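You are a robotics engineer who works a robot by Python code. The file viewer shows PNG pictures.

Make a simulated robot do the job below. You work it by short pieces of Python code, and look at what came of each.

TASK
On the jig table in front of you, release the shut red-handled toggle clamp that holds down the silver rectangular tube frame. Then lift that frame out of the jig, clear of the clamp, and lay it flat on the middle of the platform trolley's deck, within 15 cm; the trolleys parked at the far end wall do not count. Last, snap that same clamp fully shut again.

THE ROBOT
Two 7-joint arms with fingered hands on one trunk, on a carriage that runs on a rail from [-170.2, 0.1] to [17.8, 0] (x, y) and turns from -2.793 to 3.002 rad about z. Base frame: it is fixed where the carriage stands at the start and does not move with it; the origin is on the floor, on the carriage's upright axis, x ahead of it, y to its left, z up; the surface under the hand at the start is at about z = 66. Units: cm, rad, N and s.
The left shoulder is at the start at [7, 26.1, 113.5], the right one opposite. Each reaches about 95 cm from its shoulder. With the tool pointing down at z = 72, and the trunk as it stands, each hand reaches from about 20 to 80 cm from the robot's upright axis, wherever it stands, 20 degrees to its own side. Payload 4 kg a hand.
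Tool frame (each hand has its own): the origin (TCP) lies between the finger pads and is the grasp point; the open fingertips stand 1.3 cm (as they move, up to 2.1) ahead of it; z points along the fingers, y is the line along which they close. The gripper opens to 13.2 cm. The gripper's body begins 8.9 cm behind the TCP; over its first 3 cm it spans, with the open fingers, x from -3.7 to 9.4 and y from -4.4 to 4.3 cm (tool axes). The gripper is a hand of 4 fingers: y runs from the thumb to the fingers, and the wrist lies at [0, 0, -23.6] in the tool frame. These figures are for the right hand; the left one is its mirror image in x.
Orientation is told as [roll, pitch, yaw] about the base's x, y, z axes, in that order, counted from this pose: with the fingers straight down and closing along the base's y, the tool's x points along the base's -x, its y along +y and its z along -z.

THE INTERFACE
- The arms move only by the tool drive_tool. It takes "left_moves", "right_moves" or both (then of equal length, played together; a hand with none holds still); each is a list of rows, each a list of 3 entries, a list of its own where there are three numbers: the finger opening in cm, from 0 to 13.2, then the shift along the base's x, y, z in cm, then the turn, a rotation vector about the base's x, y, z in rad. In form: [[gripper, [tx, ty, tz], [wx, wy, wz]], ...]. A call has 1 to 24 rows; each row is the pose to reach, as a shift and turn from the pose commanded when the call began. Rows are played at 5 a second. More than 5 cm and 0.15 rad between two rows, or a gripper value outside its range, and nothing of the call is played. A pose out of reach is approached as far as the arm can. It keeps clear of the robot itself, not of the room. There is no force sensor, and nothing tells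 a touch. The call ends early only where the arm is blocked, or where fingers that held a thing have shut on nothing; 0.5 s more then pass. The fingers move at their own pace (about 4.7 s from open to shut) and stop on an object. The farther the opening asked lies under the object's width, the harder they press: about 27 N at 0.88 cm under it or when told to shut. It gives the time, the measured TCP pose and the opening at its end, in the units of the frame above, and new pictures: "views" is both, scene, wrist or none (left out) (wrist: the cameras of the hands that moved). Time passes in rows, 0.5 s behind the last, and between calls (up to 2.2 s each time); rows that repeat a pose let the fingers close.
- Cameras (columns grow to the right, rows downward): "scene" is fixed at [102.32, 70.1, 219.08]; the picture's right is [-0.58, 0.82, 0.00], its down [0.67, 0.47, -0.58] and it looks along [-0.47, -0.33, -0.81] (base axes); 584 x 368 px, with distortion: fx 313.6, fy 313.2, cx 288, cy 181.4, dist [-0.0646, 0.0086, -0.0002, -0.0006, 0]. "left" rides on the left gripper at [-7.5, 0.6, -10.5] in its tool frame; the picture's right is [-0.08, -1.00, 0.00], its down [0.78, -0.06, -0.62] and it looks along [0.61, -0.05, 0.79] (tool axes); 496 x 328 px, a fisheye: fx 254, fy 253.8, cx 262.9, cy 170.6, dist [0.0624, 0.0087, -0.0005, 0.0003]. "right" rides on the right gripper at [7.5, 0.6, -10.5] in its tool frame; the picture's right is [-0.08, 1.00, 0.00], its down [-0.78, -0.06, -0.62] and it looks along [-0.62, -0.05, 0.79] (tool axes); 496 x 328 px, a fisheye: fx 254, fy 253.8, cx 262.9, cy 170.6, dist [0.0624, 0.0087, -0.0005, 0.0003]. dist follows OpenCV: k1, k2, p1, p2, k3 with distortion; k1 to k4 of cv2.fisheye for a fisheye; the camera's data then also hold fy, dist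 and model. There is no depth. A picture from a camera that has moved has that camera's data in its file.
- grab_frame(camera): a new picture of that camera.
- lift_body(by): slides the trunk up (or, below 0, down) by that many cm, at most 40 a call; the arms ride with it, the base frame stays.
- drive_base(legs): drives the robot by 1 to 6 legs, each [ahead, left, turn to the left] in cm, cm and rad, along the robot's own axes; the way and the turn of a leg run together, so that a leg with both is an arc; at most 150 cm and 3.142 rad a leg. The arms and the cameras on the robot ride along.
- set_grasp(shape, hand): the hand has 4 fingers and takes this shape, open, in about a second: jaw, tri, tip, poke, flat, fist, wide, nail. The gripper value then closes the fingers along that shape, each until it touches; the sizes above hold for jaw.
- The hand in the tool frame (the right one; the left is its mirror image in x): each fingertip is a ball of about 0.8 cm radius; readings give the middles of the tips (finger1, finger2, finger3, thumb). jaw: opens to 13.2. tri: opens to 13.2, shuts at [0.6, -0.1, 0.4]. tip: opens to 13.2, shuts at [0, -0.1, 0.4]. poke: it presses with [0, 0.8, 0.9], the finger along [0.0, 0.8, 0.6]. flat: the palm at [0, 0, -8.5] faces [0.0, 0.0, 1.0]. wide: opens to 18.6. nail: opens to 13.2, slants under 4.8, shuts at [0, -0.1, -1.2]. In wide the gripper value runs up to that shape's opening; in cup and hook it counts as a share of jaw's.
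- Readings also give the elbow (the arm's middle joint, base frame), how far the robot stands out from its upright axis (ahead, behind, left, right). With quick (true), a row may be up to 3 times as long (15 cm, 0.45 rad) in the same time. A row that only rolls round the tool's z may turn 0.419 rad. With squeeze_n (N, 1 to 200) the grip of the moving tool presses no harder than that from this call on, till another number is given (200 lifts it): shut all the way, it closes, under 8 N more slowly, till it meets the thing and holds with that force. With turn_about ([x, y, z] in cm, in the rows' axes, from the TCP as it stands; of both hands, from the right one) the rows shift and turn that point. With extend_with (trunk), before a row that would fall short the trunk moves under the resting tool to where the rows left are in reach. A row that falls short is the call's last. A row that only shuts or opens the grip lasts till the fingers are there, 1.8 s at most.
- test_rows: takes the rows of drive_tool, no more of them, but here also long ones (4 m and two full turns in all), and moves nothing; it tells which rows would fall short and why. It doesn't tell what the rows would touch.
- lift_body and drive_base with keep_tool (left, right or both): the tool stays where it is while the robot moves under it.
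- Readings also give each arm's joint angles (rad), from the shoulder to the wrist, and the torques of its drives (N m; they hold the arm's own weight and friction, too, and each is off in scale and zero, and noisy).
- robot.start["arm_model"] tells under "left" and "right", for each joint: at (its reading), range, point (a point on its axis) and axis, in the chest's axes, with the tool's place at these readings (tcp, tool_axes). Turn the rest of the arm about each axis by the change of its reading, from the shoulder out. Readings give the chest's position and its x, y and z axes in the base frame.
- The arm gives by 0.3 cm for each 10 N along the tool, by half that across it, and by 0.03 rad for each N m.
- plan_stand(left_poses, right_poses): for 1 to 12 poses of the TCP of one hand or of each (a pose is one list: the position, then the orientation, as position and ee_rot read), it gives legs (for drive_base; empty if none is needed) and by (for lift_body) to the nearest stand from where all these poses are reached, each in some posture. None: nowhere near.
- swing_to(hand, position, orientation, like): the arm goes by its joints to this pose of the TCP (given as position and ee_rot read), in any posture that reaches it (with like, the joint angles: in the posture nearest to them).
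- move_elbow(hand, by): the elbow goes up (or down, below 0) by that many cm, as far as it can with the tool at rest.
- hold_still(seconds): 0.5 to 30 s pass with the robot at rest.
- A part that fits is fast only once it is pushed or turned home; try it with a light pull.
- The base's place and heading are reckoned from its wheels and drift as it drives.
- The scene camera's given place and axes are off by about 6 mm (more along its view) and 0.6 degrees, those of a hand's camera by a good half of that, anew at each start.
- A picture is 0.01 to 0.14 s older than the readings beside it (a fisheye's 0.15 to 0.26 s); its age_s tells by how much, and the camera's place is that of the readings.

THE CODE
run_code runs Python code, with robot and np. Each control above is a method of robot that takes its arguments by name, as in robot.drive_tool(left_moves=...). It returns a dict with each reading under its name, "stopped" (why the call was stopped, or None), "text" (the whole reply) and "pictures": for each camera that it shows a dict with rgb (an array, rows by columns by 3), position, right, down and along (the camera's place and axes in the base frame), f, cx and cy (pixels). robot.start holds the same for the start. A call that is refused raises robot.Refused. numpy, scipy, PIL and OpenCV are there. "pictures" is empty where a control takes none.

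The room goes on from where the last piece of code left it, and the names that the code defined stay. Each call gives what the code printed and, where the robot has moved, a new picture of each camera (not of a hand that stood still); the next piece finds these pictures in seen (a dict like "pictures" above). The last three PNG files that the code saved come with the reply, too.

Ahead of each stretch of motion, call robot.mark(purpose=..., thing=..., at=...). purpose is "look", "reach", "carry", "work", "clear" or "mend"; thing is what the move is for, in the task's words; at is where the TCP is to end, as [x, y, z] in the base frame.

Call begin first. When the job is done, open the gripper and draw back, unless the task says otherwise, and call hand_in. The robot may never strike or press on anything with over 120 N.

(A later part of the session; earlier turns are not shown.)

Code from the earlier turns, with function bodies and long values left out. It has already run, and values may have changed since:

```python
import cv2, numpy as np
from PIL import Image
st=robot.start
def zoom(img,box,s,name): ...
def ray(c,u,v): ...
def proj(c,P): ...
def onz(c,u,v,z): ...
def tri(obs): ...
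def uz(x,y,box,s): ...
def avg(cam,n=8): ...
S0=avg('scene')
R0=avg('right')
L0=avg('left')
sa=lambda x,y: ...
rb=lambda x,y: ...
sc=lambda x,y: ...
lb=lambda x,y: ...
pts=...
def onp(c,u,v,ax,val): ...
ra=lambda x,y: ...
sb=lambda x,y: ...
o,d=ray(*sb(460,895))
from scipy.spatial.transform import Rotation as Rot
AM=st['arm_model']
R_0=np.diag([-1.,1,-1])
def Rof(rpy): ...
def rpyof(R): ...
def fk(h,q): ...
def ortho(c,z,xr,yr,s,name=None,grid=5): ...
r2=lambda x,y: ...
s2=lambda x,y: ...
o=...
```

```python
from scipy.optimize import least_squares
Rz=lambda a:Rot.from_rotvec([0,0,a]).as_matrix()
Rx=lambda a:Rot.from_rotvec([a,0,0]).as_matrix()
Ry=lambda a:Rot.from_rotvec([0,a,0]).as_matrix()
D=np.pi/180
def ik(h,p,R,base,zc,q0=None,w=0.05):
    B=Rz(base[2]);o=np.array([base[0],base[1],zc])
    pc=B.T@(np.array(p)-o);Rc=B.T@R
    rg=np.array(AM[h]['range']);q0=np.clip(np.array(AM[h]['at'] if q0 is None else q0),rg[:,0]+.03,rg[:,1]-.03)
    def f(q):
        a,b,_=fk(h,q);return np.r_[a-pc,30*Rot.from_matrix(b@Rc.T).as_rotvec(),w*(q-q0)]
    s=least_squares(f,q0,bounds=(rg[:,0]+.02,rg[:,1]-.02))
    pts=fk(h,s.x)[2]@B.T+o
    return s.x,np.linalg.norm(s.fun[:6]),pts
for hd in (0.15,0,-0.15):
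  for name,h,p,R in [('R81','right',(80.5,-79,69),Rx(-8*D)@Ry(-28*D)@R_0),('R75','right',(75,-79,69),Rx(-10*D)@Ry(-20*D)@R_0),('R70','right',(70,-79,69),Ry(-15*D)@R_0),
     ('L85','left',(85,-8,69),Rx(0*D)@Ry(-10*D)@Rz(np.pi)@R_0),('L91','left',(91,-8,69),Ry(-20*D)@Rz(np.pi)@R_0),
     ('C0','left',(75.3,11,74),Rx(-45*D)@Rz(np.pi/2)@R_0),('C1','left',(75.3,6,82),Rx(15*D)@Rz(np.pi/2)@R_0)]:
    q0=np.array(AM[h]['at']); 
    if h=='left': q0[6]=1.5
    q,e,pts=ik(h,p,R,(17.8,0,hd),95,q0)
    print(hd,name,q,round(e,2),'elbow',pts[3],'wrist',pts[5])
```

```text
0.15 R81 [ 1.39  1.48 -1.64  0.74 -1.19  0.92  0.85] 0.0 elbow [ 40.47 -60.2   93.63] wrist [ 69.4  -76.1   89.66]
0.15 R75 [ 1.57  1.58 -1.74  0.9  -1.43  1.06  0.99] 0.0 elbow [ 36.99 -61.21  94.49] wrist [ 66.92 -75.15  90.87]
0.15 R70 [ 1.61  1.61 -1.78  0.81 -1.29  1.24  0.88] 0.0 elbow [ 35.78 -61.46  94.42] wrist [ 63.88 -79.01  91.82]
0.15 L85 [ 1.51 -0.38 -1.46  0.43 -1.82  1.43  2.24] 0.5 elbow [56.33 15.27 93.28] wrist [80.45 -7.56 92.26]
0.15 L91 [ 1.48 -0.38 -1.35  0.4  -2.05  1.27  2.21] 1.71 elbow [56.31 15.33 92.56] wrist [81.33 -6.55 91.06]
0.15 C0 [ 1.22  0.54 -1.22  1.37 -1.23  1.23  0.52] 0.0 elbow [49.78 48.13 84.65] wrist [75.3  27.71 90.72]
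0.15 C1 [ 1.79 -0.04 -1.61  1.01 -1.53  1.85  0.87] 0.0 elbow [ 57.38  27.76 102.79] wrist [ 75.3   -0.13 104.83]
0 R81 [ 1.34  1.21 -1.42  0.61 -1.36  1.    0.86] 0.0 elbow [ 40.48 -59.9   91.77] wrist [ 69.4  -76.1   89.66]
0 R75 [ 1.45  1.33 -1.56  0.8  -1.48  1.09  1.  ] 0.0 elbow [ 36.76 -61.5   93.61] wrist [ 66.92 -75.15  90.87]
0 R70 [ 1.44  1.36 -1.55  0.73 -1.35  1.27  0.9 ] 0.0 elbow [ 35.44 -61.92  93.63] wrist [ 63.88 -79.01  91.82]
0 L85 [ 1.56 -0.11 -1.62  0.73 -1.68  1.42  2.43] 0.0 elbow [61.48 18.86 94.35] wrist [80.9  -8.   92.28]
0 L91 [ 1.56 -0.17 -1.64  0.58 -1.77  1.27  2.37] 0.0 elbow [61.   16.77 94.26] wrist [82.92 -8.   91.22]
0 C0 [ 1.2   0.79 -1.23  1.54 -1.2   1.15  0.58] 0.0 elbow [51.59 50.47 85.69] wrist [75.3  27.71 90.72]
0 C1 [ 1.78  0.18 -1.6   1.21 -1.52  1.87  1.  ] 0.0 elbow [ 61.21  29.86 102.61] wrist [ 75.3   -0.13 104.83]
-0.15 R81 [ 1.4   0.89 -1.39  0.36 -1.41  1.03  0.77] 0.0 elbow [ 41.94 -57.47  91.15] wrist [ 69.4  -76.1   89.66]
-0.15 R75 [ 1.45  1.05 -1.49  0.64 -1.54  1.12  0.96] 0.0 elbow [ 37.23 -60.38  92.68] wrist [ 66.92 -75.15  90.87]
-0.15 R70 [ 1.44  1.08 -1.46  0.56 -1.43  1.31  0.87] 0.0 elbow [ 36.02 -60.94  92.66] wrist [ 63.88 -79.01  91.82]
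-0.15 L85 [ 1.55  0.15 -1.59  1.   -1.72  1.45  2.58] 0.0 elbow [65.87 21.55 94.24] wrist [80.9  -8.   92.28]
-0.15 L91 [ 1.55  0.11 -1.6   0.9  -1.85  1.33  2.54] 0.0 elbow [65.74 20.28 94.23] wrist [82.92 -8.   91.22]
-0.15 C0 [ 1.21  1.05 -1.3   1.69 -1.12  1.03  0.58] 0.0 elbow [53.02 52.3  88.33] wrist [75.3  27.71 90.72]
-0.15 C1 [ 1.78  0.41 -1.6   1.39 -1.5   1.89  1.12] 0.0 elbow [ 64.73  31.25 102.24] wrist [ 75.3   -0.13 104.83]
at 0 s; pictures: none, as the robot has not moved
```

```python
for nm,px in {'box':(195,230),'box2':(247,315),'neck':(385,450),'green':(60,165),'nozzle':(420,535)}.items():
    o,d=ray(S0,*uz(*px,(0,60),4));print(nm,[o+d*(y-o[1])/d[1] for y in (0,-15,-30)])
CMD={}
def sync(r):
    global last
    last=r
    for h in('left','right'):
        CMD[h]=[np.array(r[h+'_position'],float),Rof(r[h+'_ee_rot']),CMD[h][2] if h in CMD else 13.2]
def show(r):
    print('stopped:',r['stopped'],'t',r['time'])
    for h in('left','right'):
        print(h,r[h+'_position'],r[h+'_ee_rot'],'w',r[h+'_width'],'q',r[h+'_joint angles'],'tau',r[h+'_joint torques'],'elbow',r[h+'_elbow'])
    print(r['robot x, y, heading'],r['chest position'])
def seg(a,b,n,ease=True):
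    rv=Rot.from_matrix(b[1]@a[1].T).as_rotvec();out=[]
    for i in range(1,n+1):
        s=i/n
        if ease: s=0.5*s+0.5*(3*s*s-2*s**3)
        out.append([np.array(a[0])+(np.array(b[0])-a[0])*s,Rot.from_rotvec(rv*s).as_matrix()@a[1],a[2]+(b[2]-a[2])*i/n])
    return out
def rows(h,path):
    p0,R0_,_=CMD[h]
    return [[float(g),(np.array(p)-p0).tolist(),Rot.from_matrix(R@R0_.T).as_rotvec().tolist()] for p,R,g in path]
def play(left=None,right=None,test=False,**kw):
    global last
    a={}
    if left: a['left_moves']=rows('left',left)
    if right: a['right_moves']=rows('right',right)
    if test:
        r=robot.test_rows(**a);print(r['text']);return r
    r=robot.drive_tool(**a,**kw);last=r
    for h,p in(('left',left),('right',right)):
        if p: CMD[h]=[np.array(p[-1][0],float),p[-1][1],p[-1][2]]
    if r['stopped']: sync(r)
    show(r);return r
sync(st)
```

```text
box [array([ 92.22,   0.  , 174.36]), array([ 90.06, -15.  , 164.79]), array([ 87.9 , -30.  , 155.22])]
box2 [array([ 92.9 ,   0.  , 168.31]), array([ 90.89, -15.  , 157.44]), array([ 88.87, -30.  , 146.58])]
neck [array([ 91.65,   0.  , 154.14]), array([ 89.37, -15.  , 140.24]), array([ 87.08, -30.  , 126.34])]
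green [array([ 95.2 ,   0.  , 180.99]), array([ 93.67, -15.  , 172.84]), array([ 92.15, -30.  , 164.69])]
nozzle [array([ 93.42,   0.  , 146.03]), array([ 91.51, -15.  , 130.4 ]), array([ 89.61, -30.  , 114.76])]
at 0 s; pictures: none, as the robot has not moved
```

```python
robot.mark(purpose='reach',thing='shut red-handled toggle clamp',at=[75.3,11,74])
r=robot.drive_base(legs=[[17.5,0,0]]);sync(r);show(r)
RC0=Rx(-42*D)@Rz(np.pi/2)@R_0
print(RC0)
RGR=Rx(-9*D)@Ry(-22*D)@R_0
pl=seg(CMD['left'],[np.array([75.2,18.0,100.5]),RC0,6.0],22)
pr=seg(CMD['right'],[np.array([70,-74,107.]),RGR,7.0],22)
play(pl,pr,test=True)
```

```text
stopped: None t 2.1
left [74.13, 35.53, 115.31] [0.001, 0.001, 0.001] w 13.18 q [1.976, 0.841, -1.494, 1.262, -1.415, 2.011, -1.105] tau [17.99, -4.44, 5.04, -0.68, 0.57, -0.19, -0.11] elbow [49.24, 51.83, 124.23]
right [72.19, -10.41, 115.26] [0.0, -0.002, 0.002] w 13.16 q [1.911, 0.393, -1.388, 1.285, -1.34, 1.953, 2.536] tau [21.05, -0.43, 7.3, -2.01, 0.73, -0.09, 0.05] elbow [57.8, -37.39, 125.67]
[17.52, -0.18, 0.005] [17.49, -0.08, 113.48]
[[-0.   -1.    0.  ]
 [-0.74  0.   -0.67]
 [ 0.67 -0.   -0.74]]
every row is in reach
left fingertips at the last pose, as now bent (base frame): [[67.9, 19.4, 98.5], [67.9, 17.7, 100.1], [67.9, 16.0, 101.6], [82.9, 17.8, 100.1]]
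right fingertips at the last pose, as now bent (base frame): [[68.2, -67.0, 104.6], [70.3, -66.8, 105.4], [72.4, -66.7, 106.3], [70.3, -81.5, 107.8]]
at 2 s; pictures: scene, right, left
```

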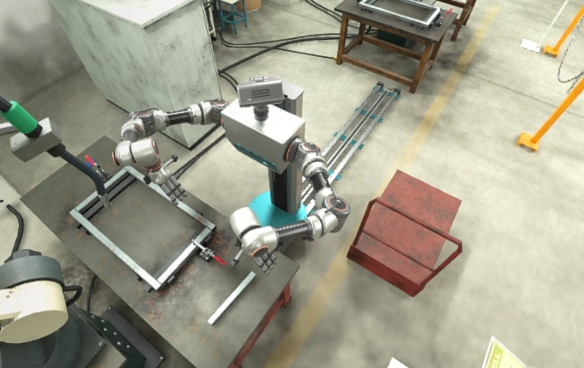

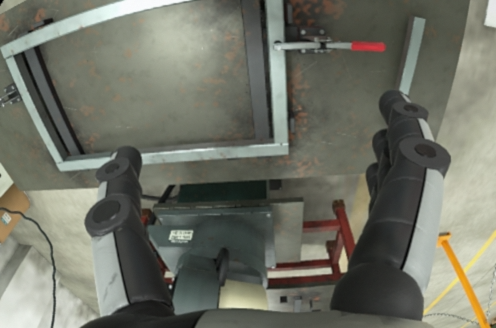

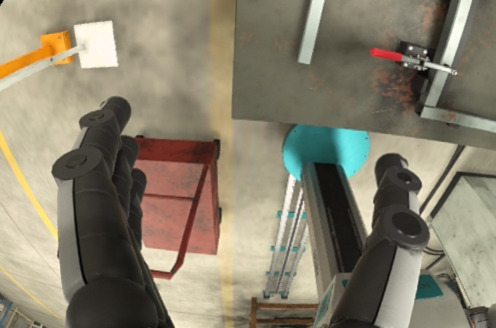

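```python
R1=avg('right');L1=avg('left')
print(R1['position'],R1['along'],L1['position'],L1['along'])
zoom(R1['rgb'],(265,10,395,80),10,'a.png')
zoom(L1['rgb'],(360,25,470,125),12,'b.png')
zoom(R1['rgb'],(0,0,496,328),3,'c.png')
```

```text
[ 64.78  -9.79 125.75] [ 0.62 -0.05 -0.79] [ 81.53  36.11 125.81] [-0.61 -0.05 -0.79]
at 2 s; pictures: a.png, b.png, c.png
```

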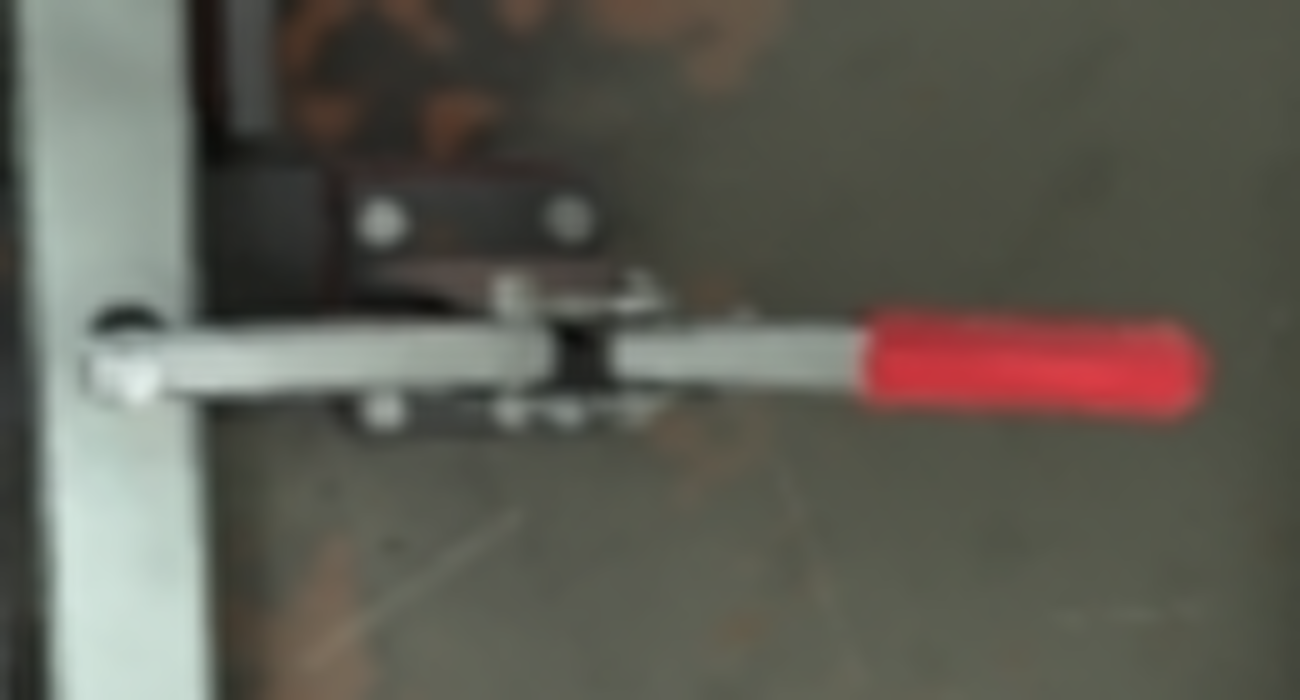

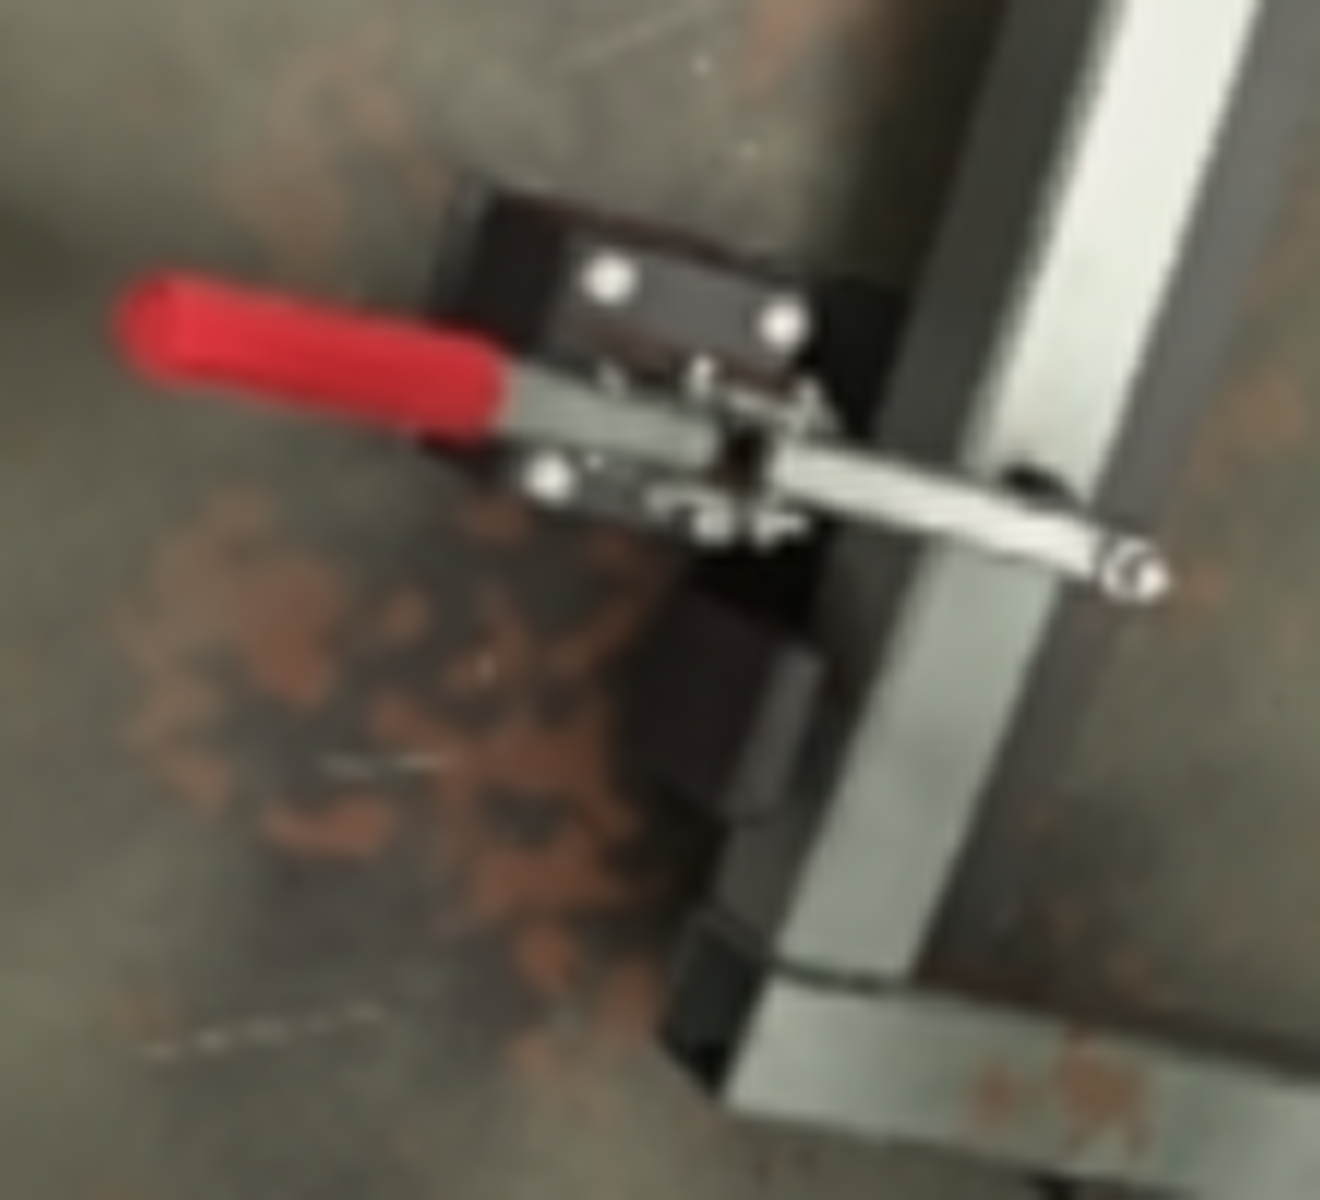

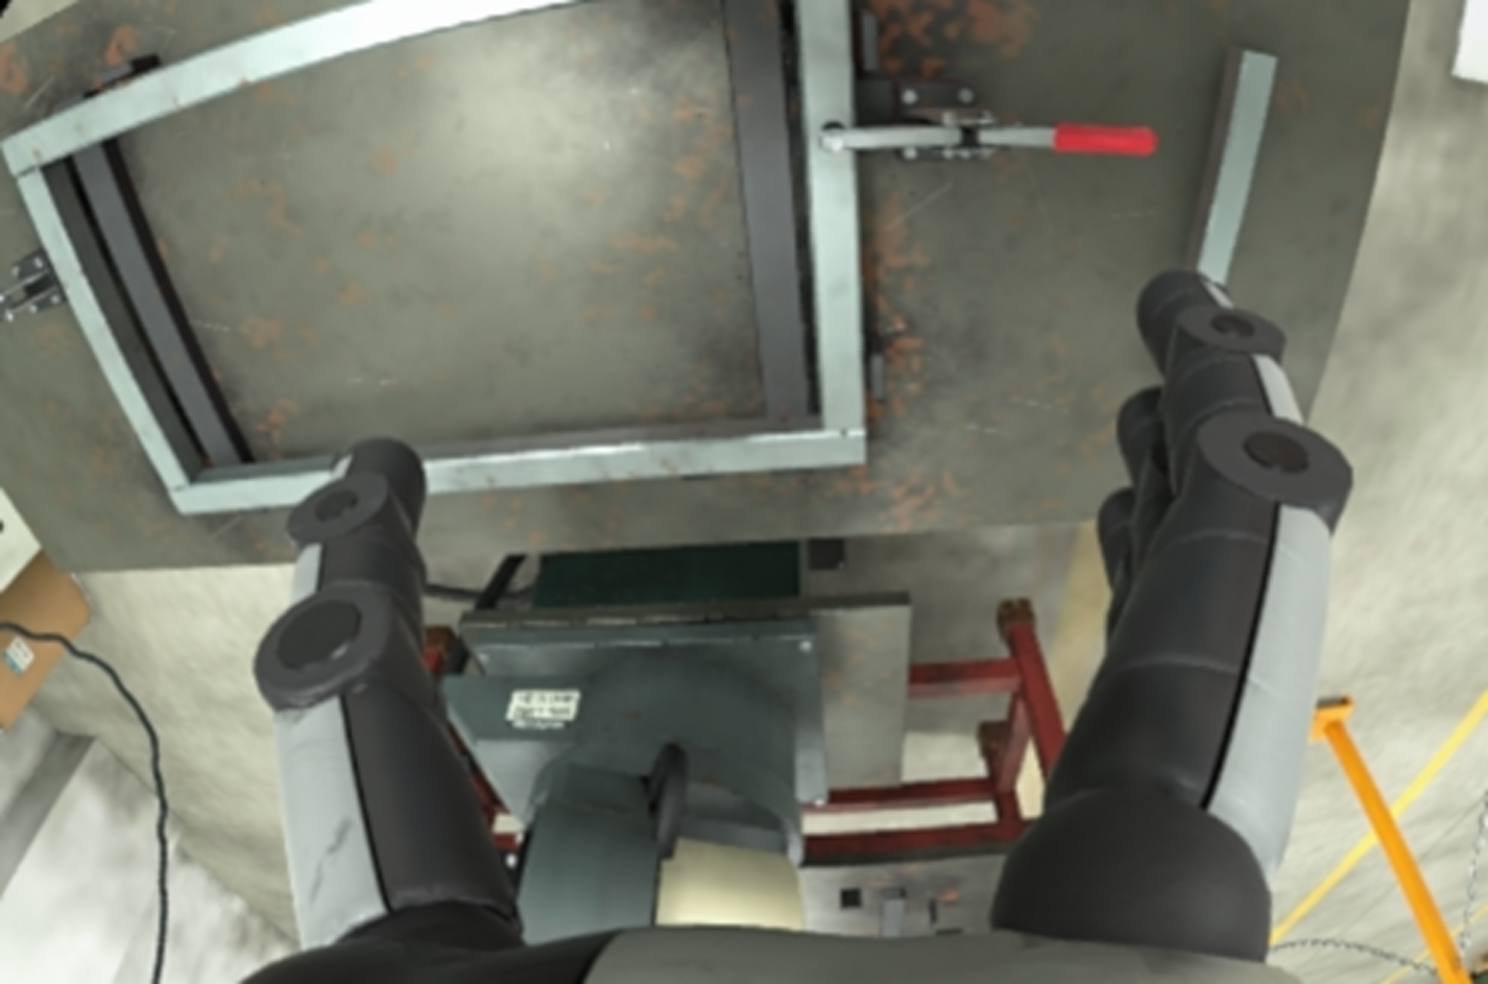

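```python
for c,n,i in((S0,'scene','S0'),(R0,'right','R0'),(R1,'right','R1'),(L0,'left','L0'),(L1,'left','L1')): c['cam']=n;c['id']=i
r3=lambda x,y:(R1,*uz(x,y,(265,10),10)); l3=lambda x,y:(L1,*uz(x,y,(360,25),12)); r4=lambda x,y:(R1,*uz(x,y,(0,0),3))
OBS={'NL':[sa(879,481),rb(858,180),lb(1334,152),l3(725,1103)],
'NR':[sa(440,173),rb(80,318),r4(1,143)],
'FL':[sa(583,799),rb(868,603),r4(864,462)],
'FR':[sa(147,413),rb(257,626),r4(181,513)],
'boltNF':[r2(390,272),r3(381,222),l3(712,525)],
'boltNB':[r2(553,265),r3(568,217),l3(549,477)],
'boltFF':[r3(383,411),l3(783,323),s2(380,520)],
'boltFB':[r3(568,411),l3(608,279),s2(483,597)],
'tipc':[r2(1062,428),r3(1162,370),l3(168,326),s2(795,688)],
'red':[r2(805,428),r3(865,360),l3(490,392),s2(620,570)],
'spin':[r2(181,482),r3(135,385),l3(1150,578),s2(232,272)],
'pinA_n':[r2(502,372),r3(512,288),l3(764,530),s2(470,400)],
'pinB_n':[r2(610,365),r3(638,280),l3(660,499)],
'pinC_n':[r2(698,402),r3(742,316),l3(597,461),s2(582,478)],
'pinB_f':[r3(635,415),l3(703,368)],
'tablec':[(S0,299.5,266),lb(701,155),rb(1394,76),(L1,232,118.5)],
'deckFR':[sc(192,572),lb(626,394)],'deckBR':[sc(465,117),lb(645,716)],'deckFRb':[sc(161,640),lb(648,337)],
'barN1':[rb(1242,265),r4(1276,57),sa(1081,722)],
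'sticker':[rb(581,778),r4(542,706)],
'pad2':[ra(245,657),sb(330,303)],'spin2':[ra(160,692),sb(283,265)],'pin2n':[ra(328,460),sb(394,358)],'pin2f':[ra(373,545),sb(312,371),r4(9,316)],
}
def corr(c,m):
    B=np.stack([c['right'],c['down'],c['along']],1);d=dict(c)
    d['position']=c['position']+B@m[:3];B2=B@Rot.from_rotvec(m[3:]).as_matrix()
    d['right'],d['down'],d['along']=B2.T;return d
def ba(OBS,verbose=True):
    global MNT,PIC,PT
    names=list(OBS);cams=['scene','right','left'];pics={o[0]['id']:o[0] for v in OBS.values() for o in v};ids=list(pics)
    x0=np.r_[np.zeros(18+6*len(ids)),np.concatenate([tri(OBS[n])[0] for n in names])]
    sg=np.r_[[.6,.6,1,.0105,.0105,.0105],[.33,.33,.5,.006,.006,.006]*2,[.12,.12,.12,.002,.002,.002]*len(ids)]
    def f(x):
        cc={i:corr(pics[i],x[6*cams.index(pics[i]['cam']):][:6]+x[18+6*k:24+6*k]) for k,i in enumerate(ids)}
        P=x[len(sg):].reshape(-1,3);res=[x[:len(sg)]/sg]
        for n,p in zip(names,P):
            for c,u,v in OBS[n]: res.append((proj(cc[c['id']],p)[0]-[u,v])/0.5)
        return np.concatenate(res)
    s=least_squares(f,x0,loss='soft_l1',x_scale=np.r_[sg,np.ones(3*len(names))])
    MNT={c:s.x[6*i:6*i+6] for i,c in enumerate(cams)};PIC={i:s.x[18+6*k:24+6*k] for k,i in enumerate(ids)}
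    PT=dict(zip(names,s.x[len(sg):].reshape(-1,3)))
    k=len(sg)
    for n in names:
        m=2*len(OBS[n]);
        if verbose: print(n,PT[n],np.round(np.abs(s.fun[k:k+m]).max()*.5,1))
        k+=m
    for c in cams: print(c,MNT[c][:3],MNT[c][3:]/D)
def C(c): return corr(c,MNT[c['cam']]+PIC.get(c.get('id'),0))
def snap(cam,i,n=6):
    c=avg(cam,n);c['cam']=cam;c['id']=i;return c
ba(OBS)
```

```text
NL [60.55 -5.88 71.81] 0.9
NR [ 60.8  -77.6   72.65] 0.2
FL [102.14  -5.88  71.61] 0.2
FR [101.9  -78.22  72.22] 0.2
boltNF [72.33 -1.84 70.31] 0.6
boltNB [72.39  2.12 70.17] 0.3
boltFF [76.44 -1.86 70.32] 0.2
boltFB [76.47  2.18 70.3 ] 0.4
tipc [74.46 13.32 75.61] 0.2
red [74.45  7.04 75.41] 0.3
spin [74.4  -7.39 76.5 ] 0.3
pinA_n [73.09  0.08 74.62] 0.3
pinB_n [73.05  2.56 74.61] 0.5
pinC_n [73.62  4.49 75.39] 0.8
pinB_f [75.7   2.56 74.81] 0.0
tablec [51.56 41.74 65.22] 0.5
deckFR [ 8.58 55.49 28.24] 0.1
deckBR [-65.09  55.31  30.89] 0.2
deckFRb [ 9.06 55.15  9.43] 0.0
barN1 [68.51 27.11 68.65] 0.1
sticker [140.41 -47.37  67.03] 0.0
pad2 [ 74.18 -81.36  81.95] 0.1
spin2 [ 74.21 -83.79  83.01] 0.2
pin2n [ 72.97 -84.3   74.82] 0.0
pin2f [ 76.02 -85.88  73.95] 2.2
scene [-0.08 -0.44  0.41] [0.1  0.28 0.58]
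right [ 0.16  0.1  -0.26] [-0.08  0.11 -0.08]
left [ 0.07 -0.16  0.25] [ 0.05  0.12 -0.06]
at 2 s; pictures: none, as the robot has not moved
```

```python
robot.mark(purpose='reach',thing='shut red-handled toggle clamp',at=[74.4,17.5,101])
pl=seg(CMD['left'],[np.array([74.4,17.5,101]),RC0,5.0],19)
pr=seg(CMD['right'],[np.array([70,-72,109.]),RGR,7.0],19)
r=play(pl,pr)
```

```text
stopped: None t 6.3
left [74.55, 17.57, 101.01] [-0.002, 0.733, 1.568] w 4.86 q [1.703, 0.941, -1.735, 1.574, -0.846, 1.124, 0.452] tau [17.13, -1.19, 6.86, -0.13, 1.05, -0.38, -0.21] elbow [48.62, 54.35, 116.07]
right [69.97, -72.12, 108.97] [-0.165, -0.371, 0.066] w 6.76 q [2.105, 1.438, -1.655, 1.152, -1.717, 1.6, 1.216] tau [10.67, -11.05, 7.78, 0.58, 0.62, -0.26, 0.04] elbow [31.58, -62.69, 117.5]
[17.53, -0.18, 0.005] [17.52, 0.03, 113.46]
at 6 s; pictures: scene, right, left
```

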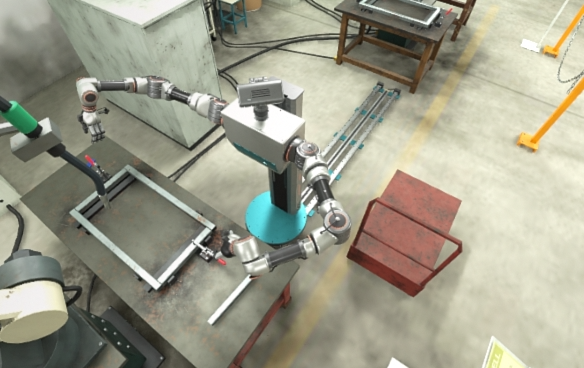

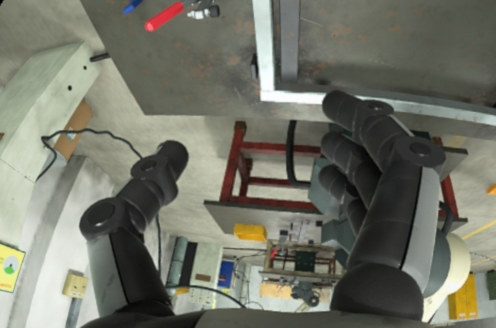

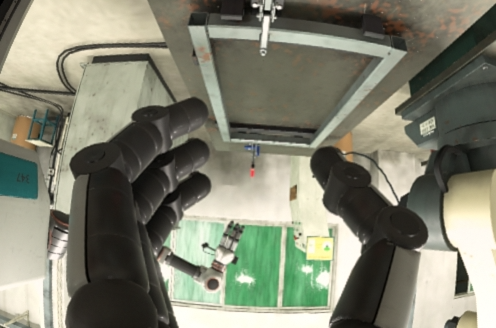

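```python
R2=snap('right','R2');L2=snap('left','L2');S2=snap('scene','S2')
o,d=ray(C(S0),*sb(460,895)[1:])
im=cv2.resize(L2['rgb'],None,fx=3,fy=3,interpolation=cv2.INTER_CUBIC)
for t in range(100,180,10):
    p=o+d*t;u=proj(C(L2),p)[0]*3+1;cv2.circle(im,(int(u[0]),int(u[1])),3,(255,0,255),-1);print(t,p,u)
Image.fromarray(im).save('a.png')
zoom(R2['rgb'],(110,0,330,130),6,'b.png')
zoom(S2['rgb'],(60,60,140,160),10,'c.png')
print(last['left_fingertips'],last['right_fingertips'])
```

```text
100 [ 94.66   3.11 144.73] [1131.01 1446.09]
110 [ 93.94  -3.55 137.31] [1093.88 1266.46]
120 [ 93.22 -10.21 129.88] [1055.56 1096.73]
130 [ 92.5  -16.86 122.45] [1018.55  944.66]
140 [ 91.78 -23.52 115.02] [984.84 814.32]
150 [ 91.06 -30.18 107.6 ] [955.37 705.84]
160 [ 90.34 -36.84 100.17] [930.24 616.89]
170 [ 89.62 -43.49  92.74] [909.05 544.2 ]
[[-2.26, 3.13, 0.45], [0.01, 3.13, 0.4], [2.27, 3.04, 0.43], [-0.07, -3.46, 0.35]] [[2.38, 4.26, 0.48], [-0.08, 4.21, 0.46], [-2.36, 4.19, 0.56], [0.02, -4.3, 0.4]]
at 6 s; pictures: a.png, b.png, c.png
```

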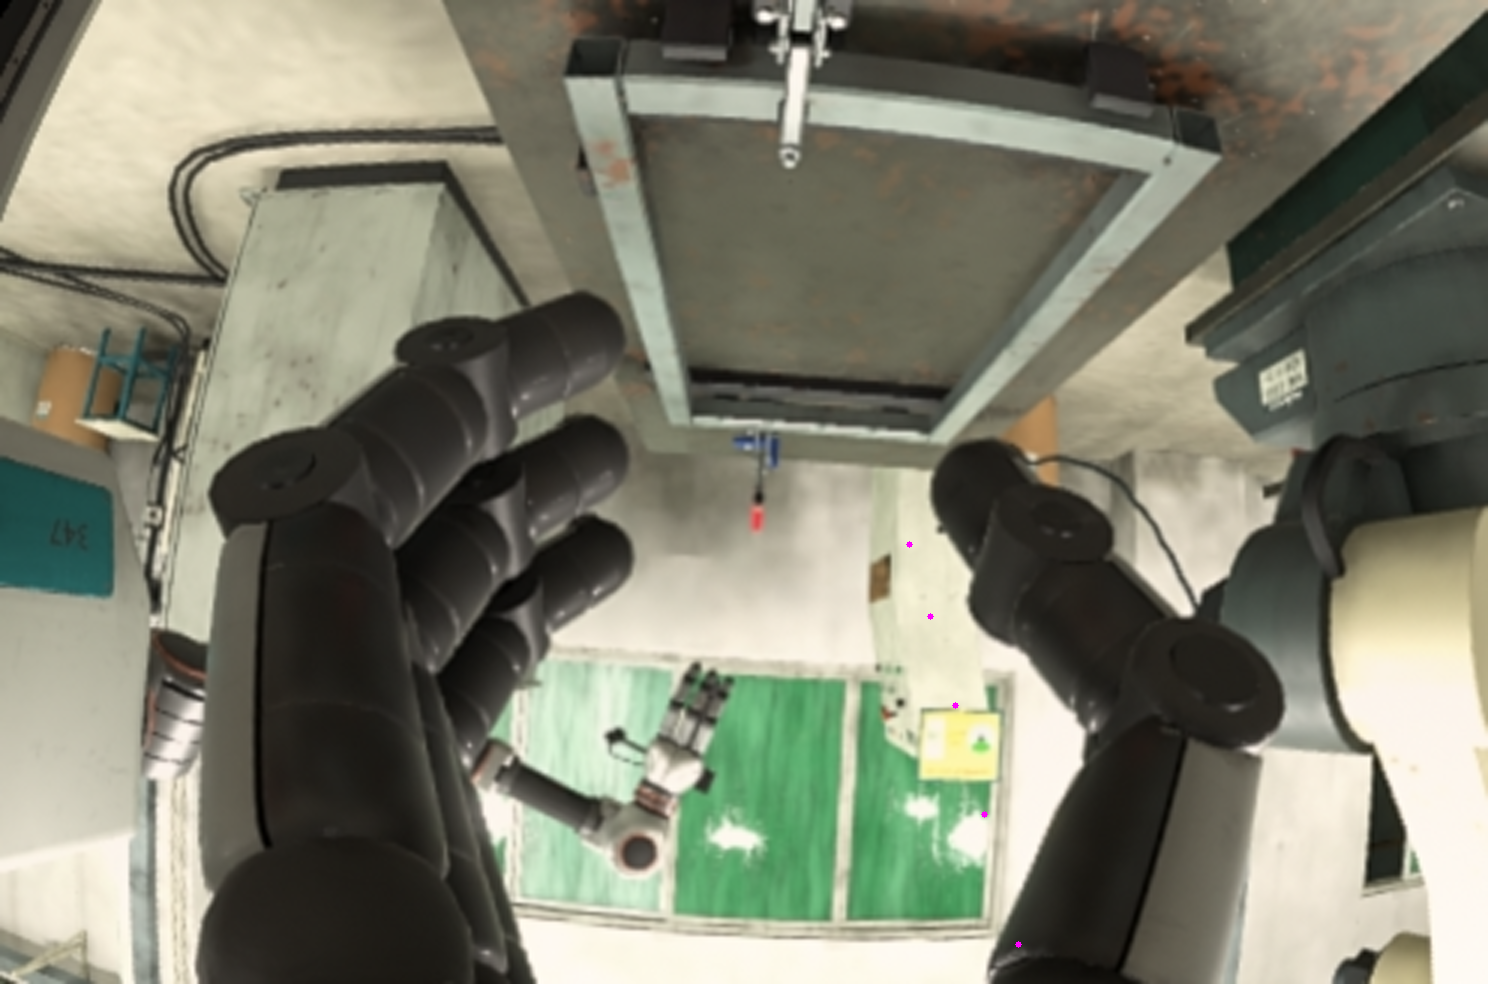

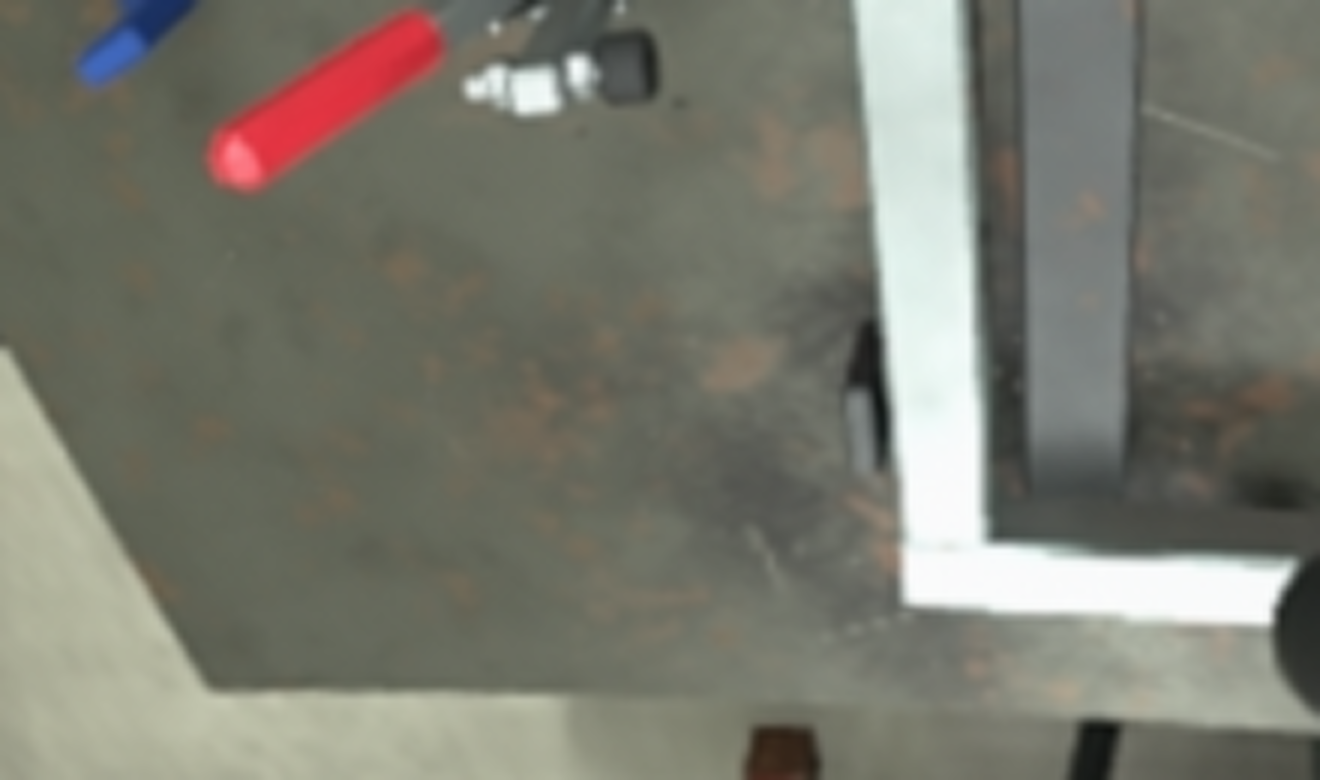

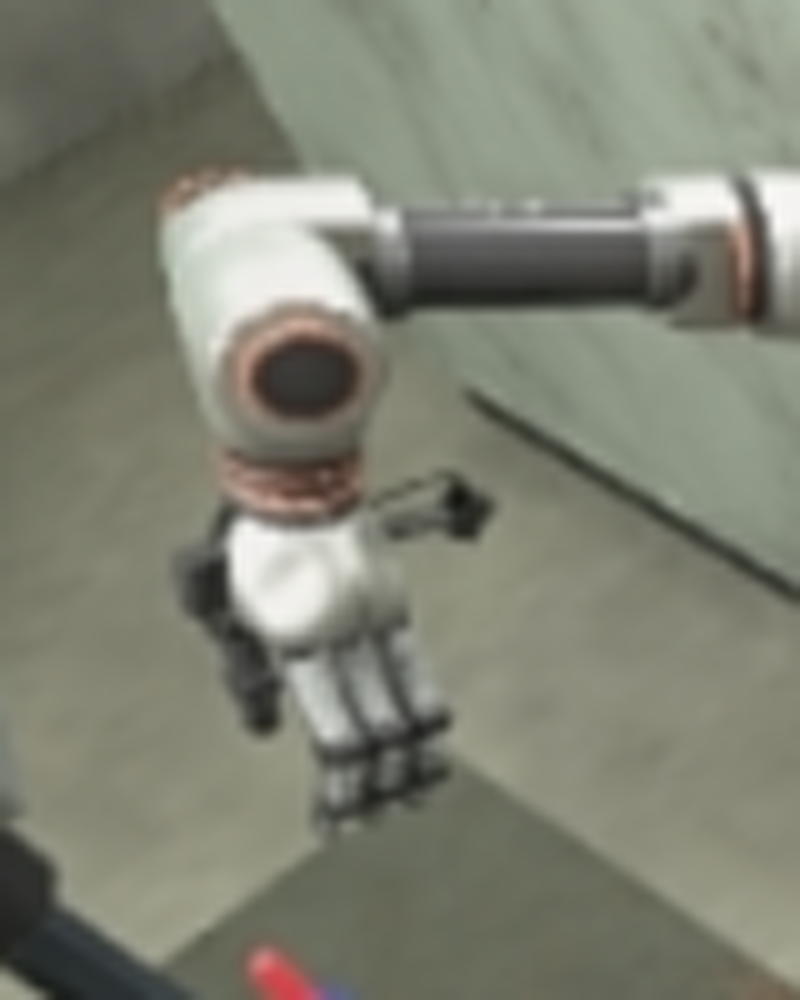

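```python
l4=lambda x,y:(L2,*uz(x,y,(0,0),3)); r5=lambda x,y:(R2,*uz(x,y,(110,0),6))
OBS['NL'].append(l4(566,76));OBS['FL'].append(l4(1221,153));OBS['NR'].append(l4(671,423));OBS['FR']+= [l4(946,443),r5(904,604)]
OBS['spin'].append(l4(789,159));OBS['sticker']=[rb(581,778),r4(542,706),l4(1283,378)]
OBS['spin2']=[ra(150,688),r5(480,87)];OBS['pad2'].append(r5(627,68));OBS['pin2f']=OBS['pin2f'][:1]+OBS['pin2f'][2:]
OBS['tip2c']=[r5(243,156),sb(163,165),l4(757,525)]
OBS['red2']=[r5(418,38),ra(160,615)]
OBS['tableFR']=[r5(210,688),(S0,*uz(82,553,(0,60),4)),rb(121,653)]
ba(OBS)
robot.mark(purpose='reach',thing='shut red-handled toggle clamp',at=[74.4,17.5,84])
r=robot.lift_body(by=-17);sync(r);show(r)
```

```text
NL [60.72 -6.   71.45] 1.0
NR [ 60.92 -78.9   71.79] 0.3
FL [102.55  -5.95  71.26] 0.1
FR [102.68 -79.55  71.44] 0.3
boltNF [72.48 -1.89 69.87] 0.6
boltNB [72.53  2.1  69.76] 0.4
boltFF [76.62 -1.91 69.87] 0.0
boltFB [76.64  2.17 69.89] 0.4
tipc [74.57 13.37 75.32] 0.3
red [74.59  7.06 75.09] 0.3
spin [74.57 -7.49 75.99] 0.4
pinA_n [73.24  0.04 74.25] 0.4
pinB_n [73.19  2.55 74.25] 0.5
pinC_n [73.75  4.49 75.06] 0.7
pinB_f [75.85  2.55 74.44] 0.0
tablec [51.45 41.9  64.95] 0.6
deckFR [ 8.56 55.57 28.51] 0.1
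deckBR [-65.6   55.12  30.75] 0.3
deckFRb [ 9.32 55.23 10.27] 0.0
barN1 [68.59 27.26 68.29] 0.1
sticker [139.64 -47.08  67.89] 0.4
pad2 [ 74.76 -82.95  81.22] 0.4
spin2 [ 74.76 -86.58  81.76] 0.3
pin2n [ 73.37 -85.69  74.08] 0.2
pin2f [ 75.89 -85.35  74.39] 0.1
tip2c [ 74.77 -92.18  84.06] 0.1
red2 [ 74.56 -89.38  78.7 ] 0.2
tableFR [ 114.98 -120.49   65.83] 0.8
scene [ 0.65 -0.25 -0.53] [0.2  0.05 0.48]
right [ 0.05  0.02 -0.37] [-0.17  0.14 -0.08]
left [ 0.13 -0.05  0.17] [ 0.1   0.05 -0.43]
stopped: None t 9.3
left [74.48, 17.5, 84.09] [-0.002, 0.733, 1.566] w 4.95 q [1.71, 0.939, -1.747, 1.573, -0.84, 1.119, 0.445] tau [17.17, -1.81, 6.34, -0.51, 1.04, -0.48, -0.21] elbow [48.85, 54.35, 99.17]
right [70.11, -72.23, 92.11] [-0.169, -0.372, 0.064] w 6.99 q [2.185, 1.438, -1.756, 1.154, -1.702, 1.585, 1.22] tau [9.63, -11.84, 7.31, 0.44, 0.69, -0.42, 0.07] elbow [31.55, -62.95, 100.65]
[17.53, -0.18, 0.005] [17.43, 0.09, 96.52]
at 9 s; pictures: scene, right, left
```

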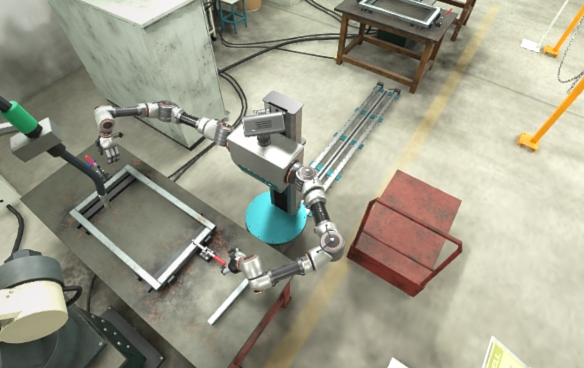

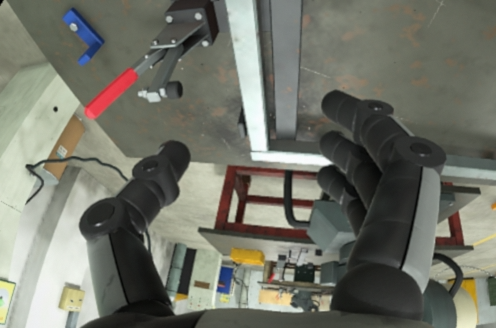

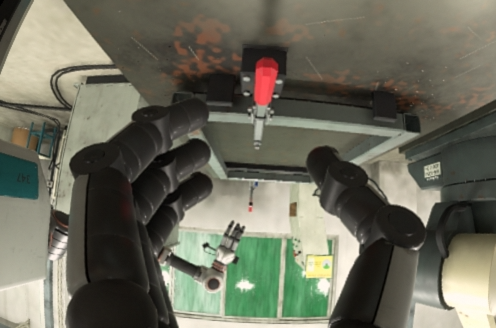

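```python
R3=snap('right','R3');L3=snap('left','L3')
zoom(R3['rgb'],(75,0,275,170),7,'a.png')
zoom(L3['rgb'],(160,40,430,220),5,'b.png')
zoom(R3['rgb'],(120,0,230,110),10,'c.png')
```

```text
at 9 s; pictures: a.png, b.png, c.png
```

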